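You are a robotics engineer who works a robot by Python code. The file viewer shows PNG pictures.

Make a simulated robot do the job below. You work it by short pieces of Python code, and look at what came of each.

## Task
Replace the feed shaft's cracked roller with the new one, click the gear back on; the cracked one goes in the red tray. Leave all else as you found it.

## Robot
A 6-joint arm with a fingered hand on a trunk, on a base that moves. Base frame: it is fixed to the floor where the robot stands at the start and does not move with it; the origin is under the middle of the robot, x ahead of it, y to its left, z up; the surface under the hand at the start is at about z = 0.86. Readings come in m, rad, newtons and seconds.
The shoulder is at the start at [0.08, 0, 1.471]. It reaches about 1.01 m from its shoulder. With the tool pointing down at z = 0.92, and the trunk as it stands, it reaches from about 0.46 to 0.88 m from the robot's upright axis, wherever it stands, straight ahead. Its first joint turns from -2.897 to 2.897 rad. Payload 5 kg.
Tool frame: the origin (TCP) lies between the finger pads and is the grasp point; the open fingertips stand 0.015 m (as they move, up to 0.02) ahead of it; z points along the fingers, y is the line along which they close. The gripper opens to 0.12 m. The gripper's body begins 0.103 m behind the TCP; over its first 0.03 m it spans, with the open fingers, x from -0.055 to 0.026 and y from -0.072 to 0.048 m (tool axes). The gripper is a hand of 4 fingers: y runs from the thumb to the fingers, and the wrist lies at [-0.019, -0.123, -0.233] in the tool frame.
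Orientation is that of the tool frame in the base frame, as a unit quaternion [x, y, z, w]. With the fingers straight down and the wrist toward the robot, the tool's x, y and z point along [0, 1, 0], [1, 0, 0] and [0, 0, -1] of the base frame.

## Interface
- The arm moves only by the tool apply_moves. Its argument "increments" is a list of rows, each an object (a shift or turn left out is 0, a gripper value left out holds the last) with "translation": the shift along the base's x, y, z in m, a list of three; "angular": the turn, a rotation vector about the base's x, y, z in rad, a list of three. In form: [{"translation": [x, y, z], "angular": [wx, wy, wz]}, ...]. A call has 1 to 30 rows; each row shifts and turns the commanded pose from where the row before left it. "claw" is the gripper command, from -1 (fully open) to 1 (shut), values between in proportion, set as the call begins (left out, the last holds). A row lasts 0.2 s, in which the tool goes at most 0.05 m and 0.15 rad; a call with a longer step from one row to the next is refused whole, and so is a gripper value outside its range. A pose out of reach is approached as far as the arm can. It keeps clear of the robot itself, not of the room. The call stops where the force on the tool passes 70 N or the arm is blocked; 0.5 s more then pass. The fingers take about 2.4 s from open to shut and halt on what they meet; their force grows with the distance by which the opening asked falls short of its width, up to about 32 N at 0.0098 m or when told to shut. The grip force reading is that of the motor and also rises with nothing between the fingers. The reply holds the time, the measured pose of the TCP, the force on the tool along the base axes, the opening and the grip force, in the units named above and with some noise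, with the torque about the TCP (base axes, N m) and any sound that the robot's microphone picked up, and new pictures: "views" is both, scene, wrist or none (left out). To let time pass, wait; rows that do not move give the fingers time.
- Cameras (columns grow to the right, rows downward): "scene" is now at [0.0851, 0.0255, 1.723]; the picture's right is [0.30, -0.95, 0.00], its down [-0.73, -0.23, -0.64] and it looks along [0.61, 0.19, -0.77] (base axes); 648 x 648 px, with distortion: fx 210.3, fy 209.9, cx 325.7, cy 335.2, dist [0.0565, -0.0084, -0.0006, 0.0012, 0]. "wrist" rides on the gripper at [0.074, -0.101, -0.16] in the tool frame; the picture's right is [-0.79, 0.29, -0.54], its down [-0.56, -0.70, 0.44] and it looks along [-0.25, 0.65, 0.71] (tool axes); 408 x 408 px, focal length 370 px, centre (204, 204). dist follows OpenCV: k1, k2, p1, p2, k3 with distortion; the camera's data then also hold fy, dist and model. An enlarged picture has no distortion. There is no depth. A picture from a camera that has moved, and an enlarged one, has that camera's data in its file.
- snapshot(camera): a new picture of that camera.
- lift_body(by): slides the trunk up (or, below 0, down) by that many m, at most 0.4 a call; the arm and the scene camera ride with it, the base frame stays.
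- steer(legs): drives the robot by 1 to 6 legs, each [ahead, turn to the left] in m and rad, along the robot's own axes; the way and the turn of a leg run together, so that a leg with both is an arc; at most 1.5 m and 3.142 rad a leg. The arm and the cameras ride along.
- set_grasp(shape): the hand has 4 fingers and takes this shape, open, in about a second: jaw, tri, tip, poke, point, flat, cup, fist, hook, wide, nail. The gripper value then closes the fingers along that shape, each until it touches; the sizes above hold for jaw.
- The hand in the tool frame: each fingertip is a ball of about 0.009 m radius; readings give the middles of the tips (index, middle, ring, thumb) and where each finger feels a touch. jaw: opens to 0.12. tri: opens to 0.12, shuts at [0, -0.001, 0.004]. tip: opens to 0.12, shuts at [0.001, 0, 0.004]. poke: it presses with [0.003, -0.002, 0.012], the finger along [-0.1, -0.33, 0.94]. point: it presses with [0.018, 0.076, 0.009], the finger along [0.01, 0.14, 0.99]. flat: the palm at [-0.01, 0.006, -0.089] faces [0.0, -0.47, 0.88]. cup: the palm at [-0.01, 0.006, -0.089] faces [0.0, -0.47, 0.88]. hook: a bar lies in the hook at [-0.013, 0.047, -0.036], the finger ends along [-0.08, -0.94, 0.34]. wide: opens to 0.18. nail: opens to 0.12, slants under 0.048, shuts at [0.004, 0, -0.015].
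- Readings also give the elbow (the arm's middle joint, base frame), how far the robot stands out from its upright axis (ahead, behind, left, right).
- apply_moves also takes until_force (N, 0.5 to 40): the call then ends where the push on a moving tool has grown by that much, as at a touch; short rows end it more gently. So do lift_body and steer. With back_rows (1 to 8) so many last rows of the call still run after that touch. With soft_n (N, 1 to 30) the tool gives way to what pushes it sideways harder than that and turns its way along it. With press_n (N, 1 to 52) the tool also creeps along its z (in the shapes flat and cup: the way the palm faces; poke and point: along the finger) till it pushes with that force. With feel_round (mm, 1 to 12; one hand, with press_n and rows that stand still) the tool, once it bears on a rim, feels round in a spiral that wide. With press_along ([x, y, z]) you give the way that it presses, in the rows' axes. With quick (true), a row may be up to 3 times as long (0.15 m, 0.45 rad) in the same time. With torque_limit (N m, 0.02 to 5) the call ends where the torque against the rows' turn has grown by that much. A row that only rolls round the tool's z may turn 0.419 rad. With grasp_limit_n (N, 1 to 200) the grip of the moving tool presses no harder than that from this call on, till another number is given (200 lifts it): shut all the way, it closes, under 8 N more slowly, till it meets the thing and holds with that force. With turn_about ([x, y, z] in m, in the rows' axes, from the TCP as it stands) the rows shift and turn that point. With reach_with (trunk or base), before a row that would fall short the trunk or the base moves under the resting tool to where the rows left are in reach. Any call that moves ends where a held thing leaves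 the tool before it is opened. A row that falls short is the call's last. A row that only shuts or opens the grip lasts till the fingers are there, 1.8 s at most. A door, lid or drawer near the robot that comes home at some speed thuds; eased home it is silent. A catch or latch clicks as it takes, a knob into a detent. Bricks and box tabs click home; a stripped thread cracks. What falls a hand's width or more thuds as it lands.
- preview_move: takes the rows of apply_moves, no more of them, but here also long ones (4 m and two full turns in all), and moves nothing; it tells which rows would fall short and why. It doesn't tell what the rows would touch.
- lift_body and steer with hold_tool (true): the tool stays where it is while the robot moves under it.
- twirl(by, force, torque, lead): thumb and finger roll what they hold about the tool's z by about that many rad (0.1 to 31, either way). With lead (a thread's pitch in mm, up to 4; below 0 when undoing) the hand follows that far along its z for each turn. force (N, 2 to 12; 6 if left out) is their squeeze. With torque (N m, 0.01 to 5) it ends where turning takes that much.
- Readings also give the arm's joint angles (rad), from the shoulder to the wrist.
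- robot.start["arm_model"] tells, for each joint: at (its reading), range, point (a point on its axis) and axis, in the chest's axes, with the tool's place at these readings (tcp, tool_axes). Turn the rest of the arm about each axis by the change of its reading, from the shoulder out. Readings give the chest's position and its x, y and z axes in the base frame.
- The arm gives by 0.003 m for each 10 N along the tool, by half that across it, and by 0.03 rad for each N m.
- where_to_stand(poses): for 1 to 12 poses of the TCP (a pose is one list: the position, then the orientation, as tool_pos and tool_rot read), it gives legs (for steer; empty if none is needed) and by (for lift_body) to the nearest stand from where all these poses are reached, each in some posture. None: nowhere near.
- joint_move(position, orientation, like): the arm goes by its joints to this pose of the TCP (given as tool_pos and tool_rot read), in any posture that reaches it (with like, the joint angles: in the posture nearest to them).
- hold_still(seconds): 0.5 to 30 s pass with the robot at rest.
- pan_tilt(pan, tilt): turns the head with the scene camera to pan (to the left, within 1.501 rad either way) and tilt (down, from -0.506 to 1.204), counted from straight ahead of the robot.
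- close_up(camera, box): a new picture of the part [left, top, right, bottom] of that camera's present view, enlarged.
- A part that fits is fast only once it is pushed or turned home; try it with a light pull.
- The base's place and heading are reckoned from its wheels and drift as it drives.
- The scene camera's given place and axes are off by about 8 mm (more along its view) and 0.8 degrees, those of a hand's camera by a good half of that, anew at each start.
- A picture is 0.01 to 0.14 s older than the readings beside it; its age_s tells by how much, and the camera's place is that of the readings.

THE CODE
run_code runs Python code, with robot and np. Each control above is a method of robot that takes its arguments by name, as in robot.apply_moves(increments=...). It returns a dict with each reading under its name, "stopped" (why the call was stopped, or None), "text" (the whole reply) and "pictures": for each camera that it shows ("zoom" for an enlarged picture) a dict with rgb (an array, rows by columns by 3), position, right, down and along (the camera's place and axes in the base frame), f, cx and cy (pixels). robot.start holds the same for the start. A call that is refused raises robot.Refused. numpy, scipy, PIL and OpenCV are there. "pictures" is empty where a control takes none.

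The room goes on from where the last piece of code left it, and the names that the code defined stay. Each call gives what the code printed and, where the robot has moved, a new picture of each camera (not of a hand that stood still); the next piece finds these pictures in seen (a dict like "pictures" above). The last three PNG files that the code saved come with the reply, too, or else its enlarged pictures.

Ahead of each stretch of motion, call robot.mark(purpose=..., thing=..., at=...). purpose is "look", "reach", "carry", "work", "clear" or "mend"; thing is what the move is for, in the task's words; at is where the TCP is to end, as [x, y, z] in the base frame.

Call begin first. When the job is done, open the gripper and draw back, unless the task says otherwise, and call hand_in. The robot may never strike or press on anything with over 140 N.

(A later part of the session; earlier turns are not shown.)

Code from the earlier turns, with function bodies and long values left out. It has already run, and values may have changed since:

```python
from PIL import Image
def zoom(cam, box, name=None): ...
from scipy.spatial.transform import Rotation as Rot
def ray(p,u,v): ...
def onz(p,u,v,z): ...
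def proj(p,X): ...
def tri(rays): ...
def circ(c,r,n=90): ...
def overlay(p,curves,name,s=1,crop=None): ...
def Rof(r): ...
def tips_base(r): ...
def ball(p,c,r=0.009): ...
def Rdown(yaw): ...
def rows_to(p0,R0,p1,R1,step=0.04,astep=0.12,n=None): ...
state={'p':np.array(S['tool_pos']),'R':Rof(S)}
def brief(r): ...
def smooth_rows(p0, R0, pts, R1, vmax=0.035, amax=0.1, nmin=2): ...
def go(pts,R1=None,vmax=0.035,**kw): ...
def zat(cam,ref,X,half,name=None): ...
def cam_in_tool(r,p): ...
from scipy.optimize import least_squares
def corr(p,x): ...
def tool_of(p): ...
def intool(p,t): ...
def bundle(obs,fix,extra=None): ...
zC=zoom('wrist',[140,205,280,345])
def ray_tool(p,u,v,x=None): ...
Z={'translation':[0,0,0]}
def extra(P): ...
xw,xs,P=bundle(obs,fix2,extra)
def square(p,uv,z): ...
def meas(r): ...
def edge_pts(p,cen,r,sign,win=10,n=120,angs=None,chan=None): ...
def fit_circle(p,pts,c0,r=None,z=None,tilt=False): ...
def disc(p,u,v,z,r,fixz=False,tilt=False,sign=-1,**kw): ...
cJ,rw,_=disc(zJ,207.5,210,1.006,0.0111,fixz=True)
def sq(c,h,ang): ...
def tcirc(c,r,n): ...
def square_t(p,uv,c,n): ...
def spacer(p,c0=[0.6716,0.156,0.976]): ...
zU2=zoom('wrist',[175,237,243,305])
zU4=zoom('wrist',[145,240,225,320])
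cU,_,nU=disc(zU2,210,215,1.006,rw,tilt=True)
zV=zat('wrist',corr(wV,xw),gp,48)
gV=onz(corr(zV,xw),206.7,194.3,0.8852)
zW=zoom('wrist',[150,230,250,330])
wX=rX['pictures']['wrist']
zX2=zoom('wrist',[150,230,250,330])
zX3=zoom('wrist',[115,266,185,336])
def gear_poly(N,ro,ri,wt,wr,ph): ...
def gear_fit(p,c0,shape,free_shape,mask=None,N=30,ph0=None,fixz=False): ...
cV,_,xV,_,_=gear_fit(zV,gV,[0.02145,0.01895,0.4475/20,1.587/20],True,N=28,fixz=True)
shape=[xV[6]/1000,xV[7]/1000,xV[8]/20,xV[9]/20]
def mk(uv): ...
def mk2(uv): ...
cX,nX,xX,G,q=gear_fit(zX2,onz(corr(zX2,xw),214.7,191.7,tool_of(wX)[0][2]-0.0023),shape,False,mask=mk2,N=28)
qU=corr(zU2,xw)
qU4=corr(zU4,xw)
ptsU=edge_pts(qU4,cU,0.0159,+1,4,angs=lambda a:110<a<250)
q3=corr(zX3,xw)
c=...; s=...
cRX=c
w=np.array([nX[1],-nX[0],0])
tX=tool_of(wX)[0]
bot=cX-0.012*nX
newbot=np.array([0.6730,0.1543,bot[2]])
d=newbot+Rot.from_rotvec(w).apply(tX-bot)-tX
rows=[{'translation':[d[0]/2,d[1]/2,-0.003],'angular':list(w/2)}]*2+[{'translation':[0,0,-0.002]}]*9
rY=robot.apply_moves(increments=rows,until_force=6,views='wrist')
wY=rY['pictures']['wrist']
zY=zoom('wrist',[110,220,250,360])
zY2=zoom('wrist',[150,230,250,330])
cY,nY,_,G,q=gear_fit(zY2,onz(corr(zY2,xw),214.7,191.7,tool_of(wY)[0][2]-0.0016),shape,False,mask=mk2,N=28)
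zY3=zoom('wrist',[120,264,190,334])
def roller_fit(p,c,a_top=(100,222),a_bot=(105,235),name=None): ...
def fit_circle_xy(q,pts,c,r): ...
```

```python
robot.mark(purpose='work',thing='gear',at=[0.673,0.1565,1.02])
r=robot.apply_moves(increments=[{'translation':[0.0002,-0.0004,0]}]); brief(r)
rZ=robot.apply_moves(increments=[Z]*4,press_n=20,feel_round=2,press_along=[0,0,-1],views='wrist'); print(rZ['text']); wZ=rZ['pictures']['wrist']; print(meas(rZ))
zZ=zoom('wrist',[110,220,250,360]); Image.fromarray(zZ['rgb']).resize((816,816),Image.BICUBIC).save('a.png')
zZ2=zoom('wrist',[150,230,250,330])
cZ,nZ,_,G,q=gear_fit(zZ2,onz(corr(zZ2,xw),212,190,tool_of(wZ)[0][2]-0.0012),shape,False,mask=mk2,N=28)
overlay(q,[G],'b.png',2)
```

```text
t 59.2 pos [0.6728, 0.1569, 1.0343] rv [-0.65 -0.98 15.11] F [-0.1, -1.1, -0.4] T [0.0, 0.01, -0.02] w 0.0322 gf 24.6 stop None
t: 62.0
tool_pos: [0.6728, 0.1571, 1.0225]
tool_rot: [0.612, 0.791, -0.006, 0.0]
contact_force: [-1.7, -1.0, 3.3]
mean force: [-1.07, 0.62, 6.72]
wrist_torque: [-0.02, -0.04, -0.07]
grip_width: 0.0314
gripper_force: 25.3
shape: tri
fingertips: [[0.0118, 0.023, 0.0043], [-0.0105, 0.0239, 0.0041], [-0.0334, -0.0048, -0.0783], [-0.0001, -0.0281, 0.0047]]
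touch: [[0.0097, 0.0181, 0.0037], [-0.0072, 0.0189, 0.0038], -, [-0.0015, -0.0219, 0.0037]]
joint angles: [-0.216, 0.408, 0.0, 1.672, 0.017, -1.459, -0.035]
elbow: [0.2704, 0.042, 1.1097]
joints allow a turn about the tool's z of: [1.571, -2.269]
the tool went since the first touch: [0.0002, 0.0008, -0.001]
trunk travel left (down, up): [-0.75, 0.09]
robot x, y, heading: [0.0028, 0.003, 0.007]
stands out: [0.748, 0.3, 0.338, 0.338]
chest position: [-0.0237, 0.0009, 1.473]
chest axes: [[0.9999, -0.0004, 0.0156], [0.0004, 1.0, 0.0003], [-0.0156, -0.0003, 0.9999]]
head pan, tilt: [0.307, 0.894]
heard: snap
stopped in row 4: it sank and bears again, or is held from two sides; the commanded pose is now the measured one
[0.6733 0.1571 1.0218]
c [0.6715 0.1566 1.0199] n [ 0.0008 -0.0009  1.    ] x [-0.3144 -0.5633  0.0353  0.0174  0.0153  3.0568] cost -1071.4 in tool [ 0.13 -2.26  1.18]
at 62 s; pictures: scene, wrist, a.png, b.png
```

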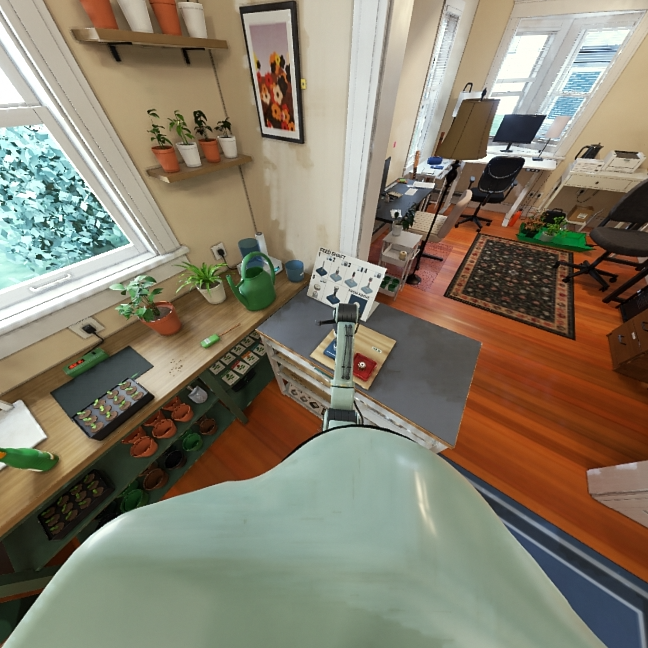

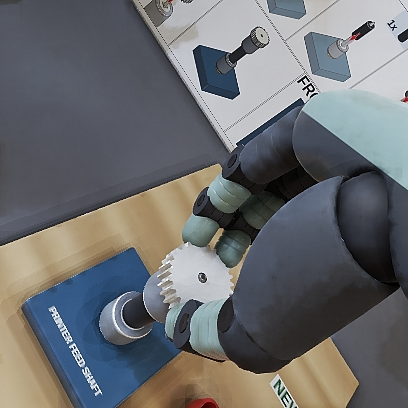

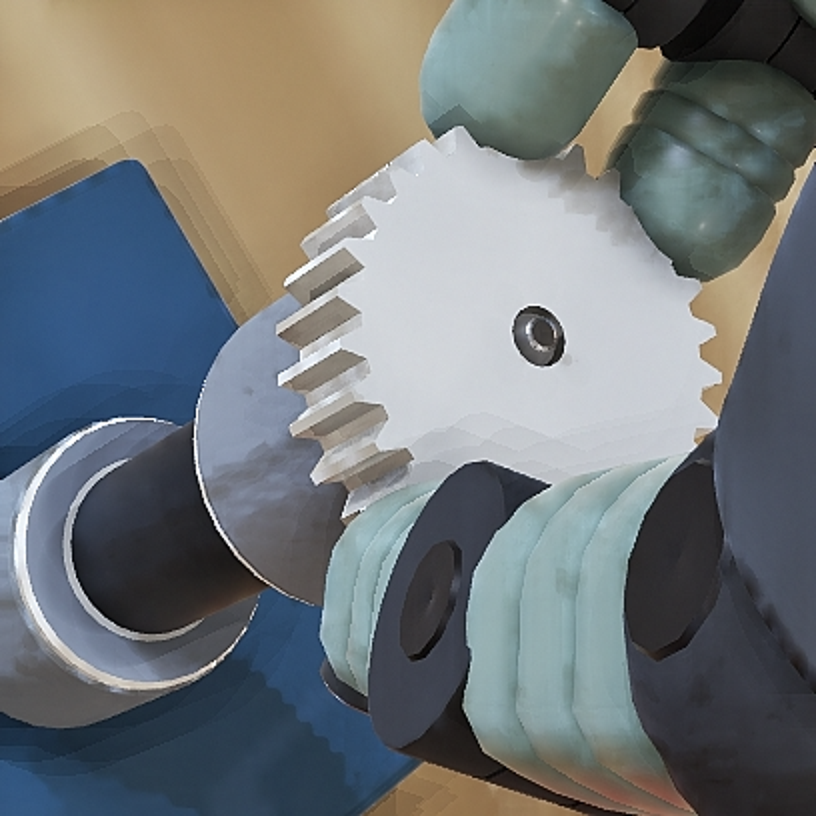

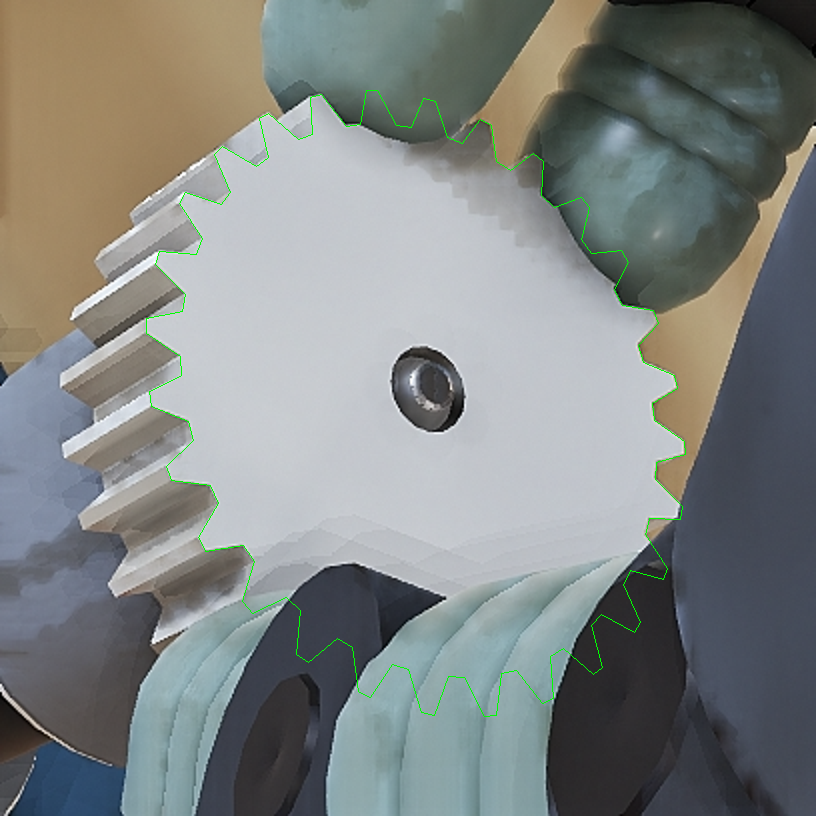

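```python
robot.mark(purpose='work',thing='gear',at=[0.673,0.157,1.024])
r1=robot.apply_moves(increments=[{'translation':[0,0,0.0008]}]*3+[Z]*2,views='wrist'); print(r1['text']); w1=r1['pictures']['wrist']; print(meas(r1))
z1b=zoom('wrist',[150,230,250,330])
c1,n1,_,G,q=gear_fit(z1b,onz(corr(z1b,xw),213,194,1.0199),shape,False,mask=mk2,N=28)
Image.fromarray(z1b['rgb']).resize((816,816),Image.BICUBIC).save('a.png')
```

```text
t: 63.1
tool_pos: [0.6729, 0.1572, 1.0228]
tool_rot: [0.612, 0.791, -0.007, -0.001]
contact_force: [-2.9, -1.6, -0.6]
mean force: [-2.95, -0.96, -0.13]
wrist_torque: [-0.01, -0.04, -0.03]
grip_width: 0.0314
gripper_force: 24.4
shape: tri
fingertips: [[0.0118, 0.023, 0.0043], [-0.0105, 0.0239, 0.0041], [-0.0334, -0.0048, -0.0783], [-0.0001, -0.0281, 0.0047]]
touch: [[0.0099, 0.0166, 0.0038], [-0.0081, 0.0189, 0.0044], -, [-0.0014, -0.0206, 0.004]]
joint angles: [-0.218, 0.408, 0.0, 1.672, 0.017, -1.461, -0.035]
elbow: [0.2719, 0.0406, 1.1101]
joints allow a turn about the tool's z of: [1.571, -2.269]
trunk travel left (down, up): [-0.75, 0.09]
robot x, y, heading: [0.0028, 0.003, 0.007]
stands out: [0.748, 0.3, 0.338, 0.338]
chest position: [-0.0233, 0.0012, 1.4733]
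chest axes: [[0.9999, -0.0004, 0.0153], [0.0004, 1.0, 0.0], [-0.0153, 0.0, 0.9999]]
head pan, tilt: [0.307, 0.894]
[0.6734 0.1572 1.022 ]
c [0.6713 0.1568 1.0203] n [0.0071 0.0006 1.    ] x [-0.3796 -0.0615  0.3655 -0.0128  0.1423  3.0681] cost -1095.1 in tool [ 0.23 -2.52  1.03]
at 63 s; pictures: scene, wrist, a.png
```

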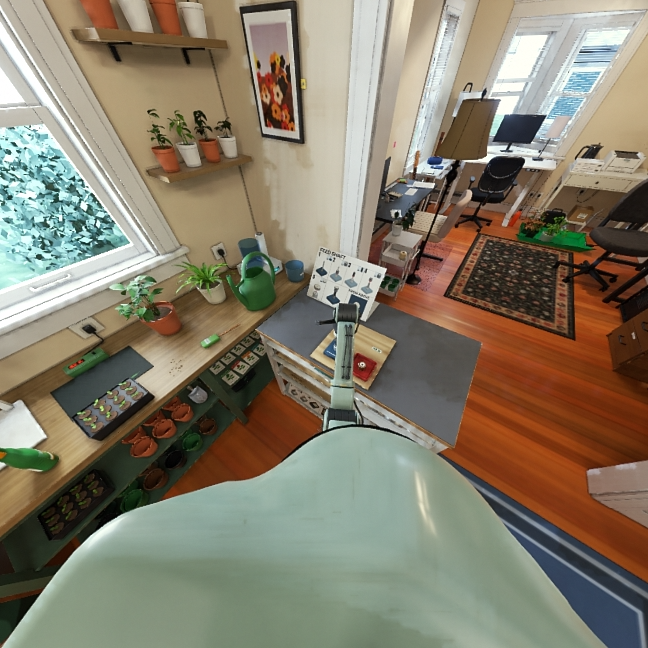

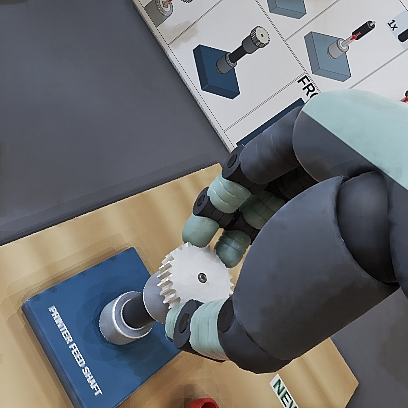

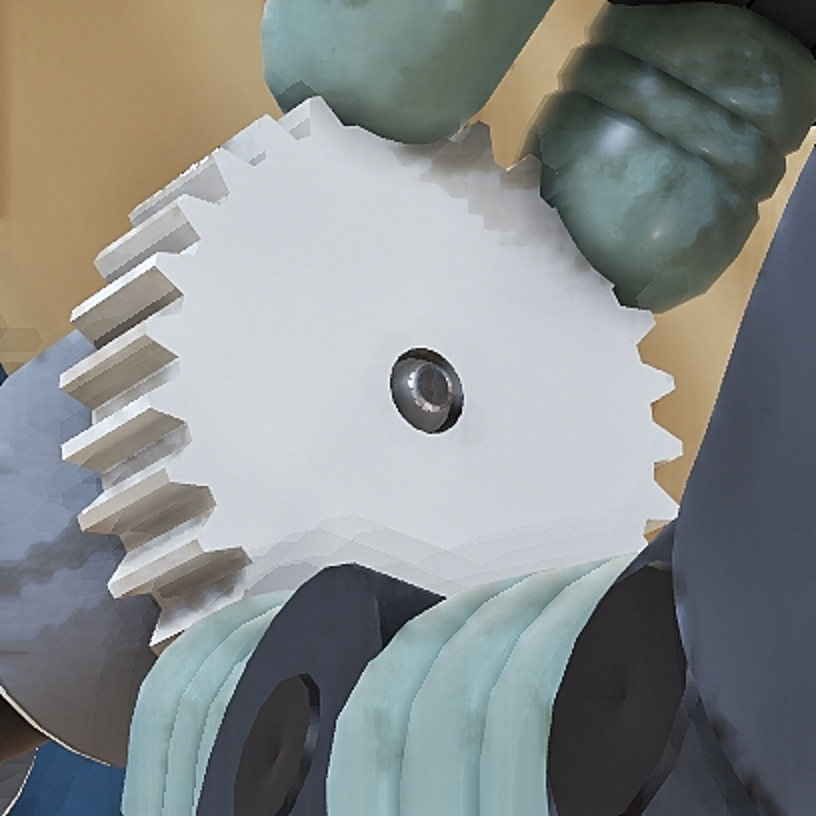

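```python
r1=robot.apply_moves(increments=[{'translation':[0,0,0.001]}]*2+[Z]*2,views='wrist'); print(r1['text']); w1=r1['pictures']['wrist']; print(meas(r1))
z1b=zoom('wrist',[150,230,250,330])
c1,n1,_,G,q=gear_fit(z1b,onz(corr(z1b,xw),213,194,1.0199),shape,False,mask=mk2,N=28)
Image.fromarray(z1b['rgb']).resize((816,816),Image.BICUBIC).save('a.png')
```

```text
t: 64.0
tool_pos: [0.6729, 0.1572, 1.0229]
tool_rot: [0.611, 0.791, -0.007, -0.001]
contact_force: [-3.1, 0.2, -2.0]
mean force: [-3.31, 0.34, -1.54]
wrist_torque: [-0.02, -0.03, -0.06]
grip_width: 0.031
gripper_force: 24.9
shape: tri
fingertips: [[0.0118, 0.023, 0.0043], [-0.0122, 0.0239, 0.0041], [-0.0334, -0.0048, -0.0783], [-0.0001, -0.0281, 0.0047]]
touch: [[0.0099, 0.0175, 0.0045], [-0.0083, 0.0191, 0.0039], -, [-0.0012, -0.021, 0.0042]]
joint angles: [-0.216, 0.408, 0.0, 1.672, 0.019, -1.463, -0.037]
elbow: [0.2759, 0.0444, 1.1138]
joints allow a turn about the tool's z of: [1.571, -2.269]
trunk travel left (down, up): [-0.75, 0.09]
robot x, y, heading: [0.0028, 0.003, 0.007]
stands out: [0.748, 0.3, 0.338, 0.338]
chest position: [-0.0236, 0.0011, 1.4736]
chest axes: [[0.9999, -0.0003, 0.0152], [0.0003, 1.0, -0.0001], [-0.0152, 0.0001, 0.9999]]
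head pan, tilt: [0.307, 0.894]
[0.674  0.1565 1.0226]
c [0.6726 0.1553 1.0211] n [0.0063 0.0023 1.    ] x [-1.0155  0.2619  1.2368 -0.0451  0.1258  3.0458] cost -1103.1 in tool [ 0.23 -2.41  1.19]
at 64 s; pictures: scene, wrist, a.png
```

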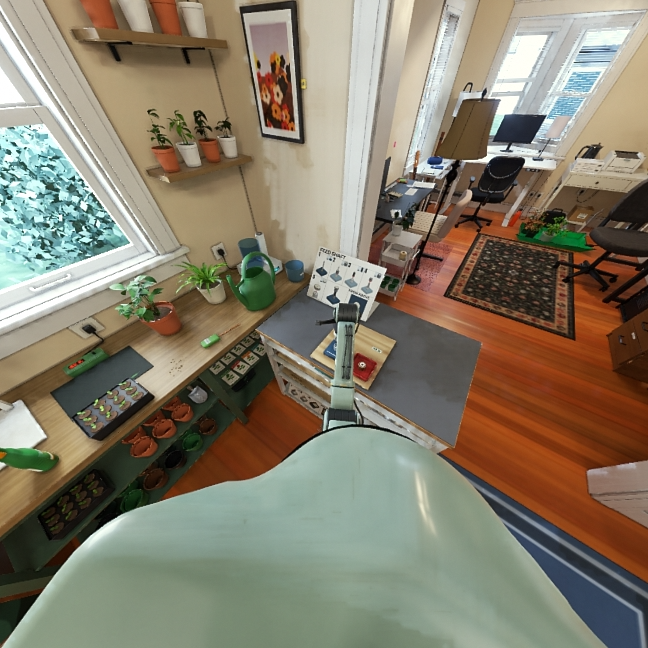

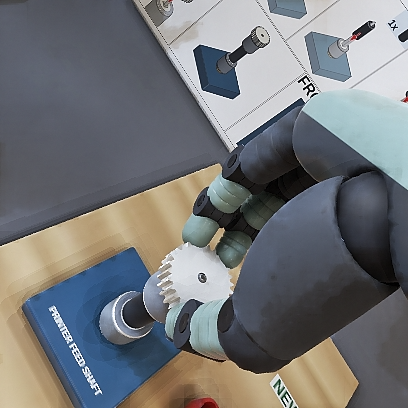

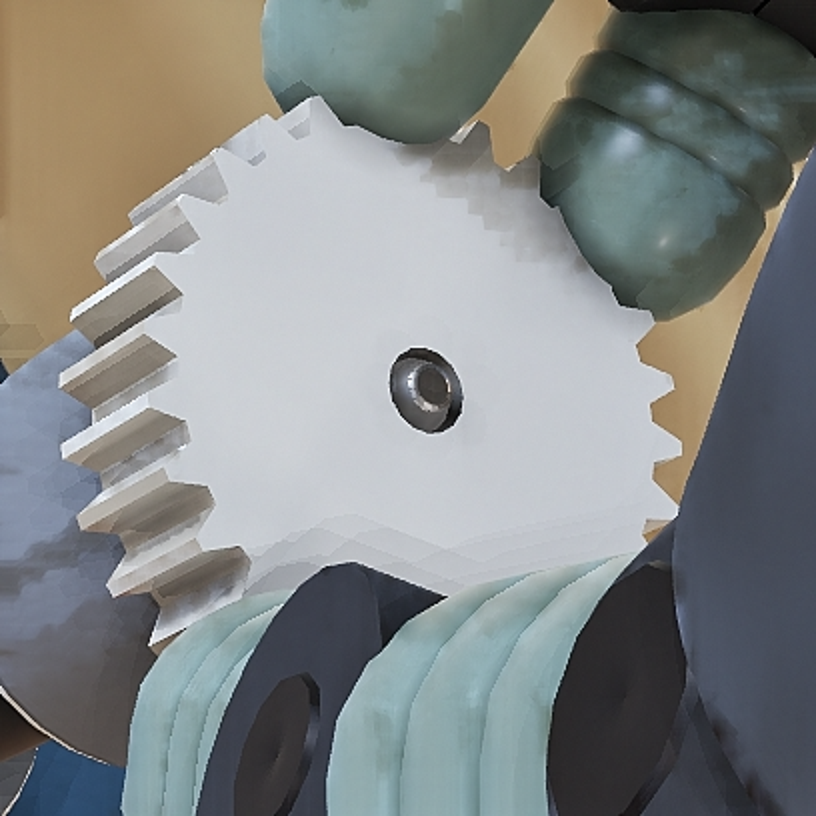

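```python
robot.mark(purpose='clear',thing='gear',at=[0.66,-0.08,1.16])
r=robot.apply_moves(increments=[Z],claw=-0.1,views='wrist'); brief(r); print([l for l in r['text'].split('\n') if 'heard' in l])
zEnd=zoom('wrist',[150,230,250,330]); Image.fromarray(zEnd['rgb']).resize((816,816),Image.BICUBIC).save('a.png')
state['p']=meas(r); state['R']=Rof(r); p0=state['p']
rEnd=go([p0+[0,0,0.05],[0.672,0.125,1.115],[0.67,0.03,1.15],[0.67,-0.12,1.17]],Rdown(5),claw=-1,views='both'); print([l for l in rEnd['text'].split('\n') if 'heard' in l])
ze1=zoom('scene',[320,322,358,360],'b.png')
ze2=zoom('scene',[300,300,408,408],'c.png')
```

```text
t 65.7 pos [0.6741, 0.1576, 1.0229] rv [-0.49  0.65 14.63] F [0.3, -0.4, 0.2] T [0.04, 0.0, -0.01] w 0.0652 gf 0.0 stop None
[]
t 69.5 pos [0.6671, -0.1199, 1.1708] rv [0.   0.16 4.94] F [0.5, -0.5, -0.3] T [-0.01, 0.0, 0.03] w 0.1134 gf 0.1 stop None
[]
at 70 s; pictures: scene, wrist, a.png, b.png, c.png
```

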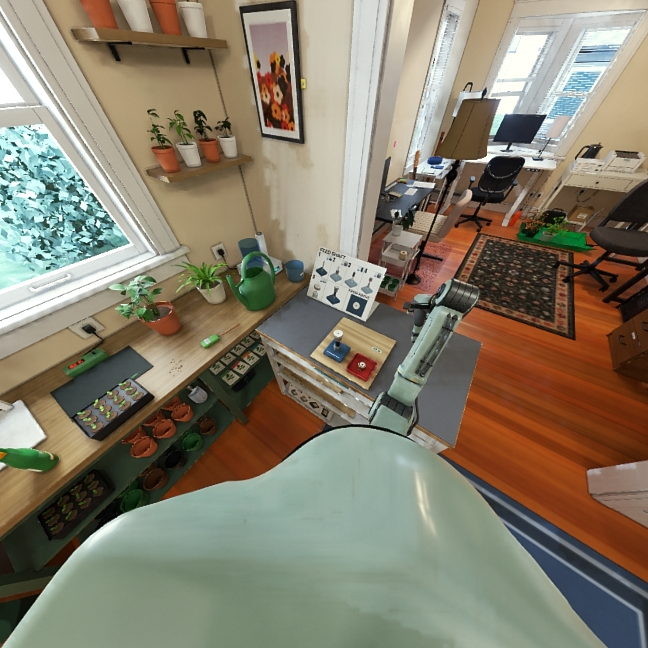

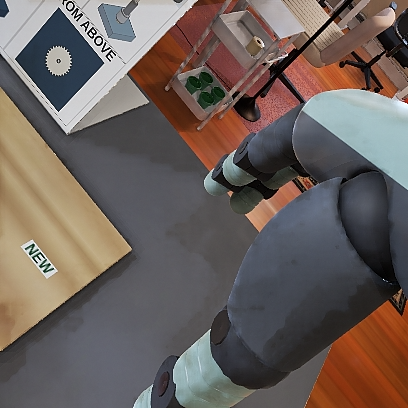

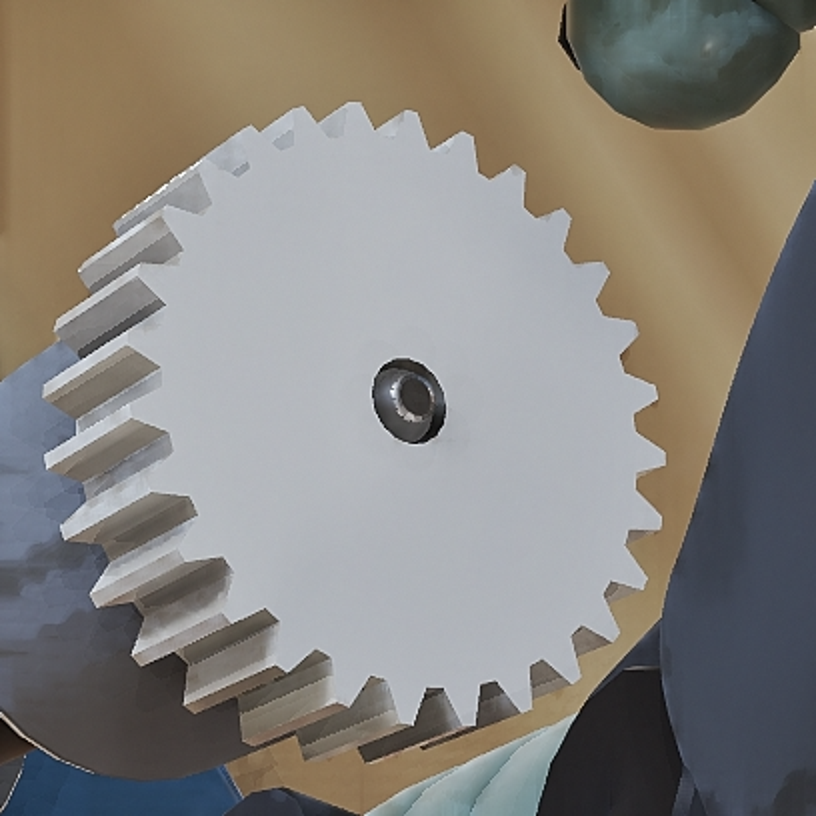

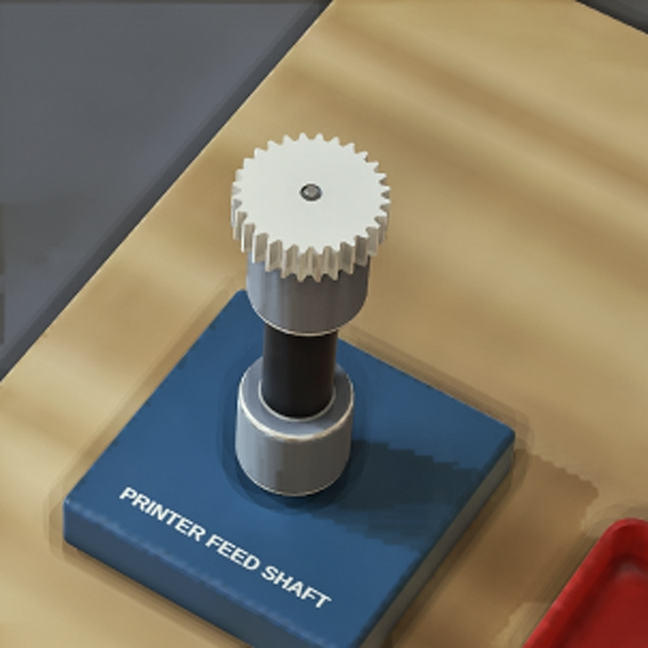

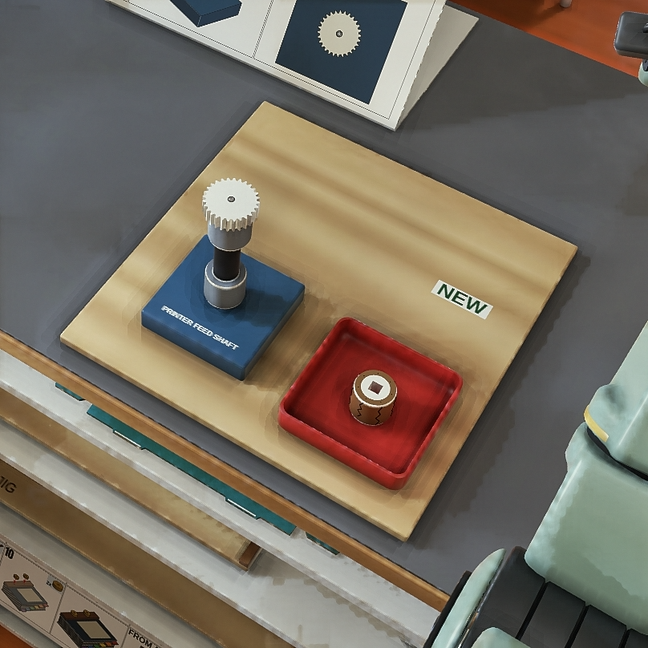

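Request:
hand_in()

```text
Handed in.
```

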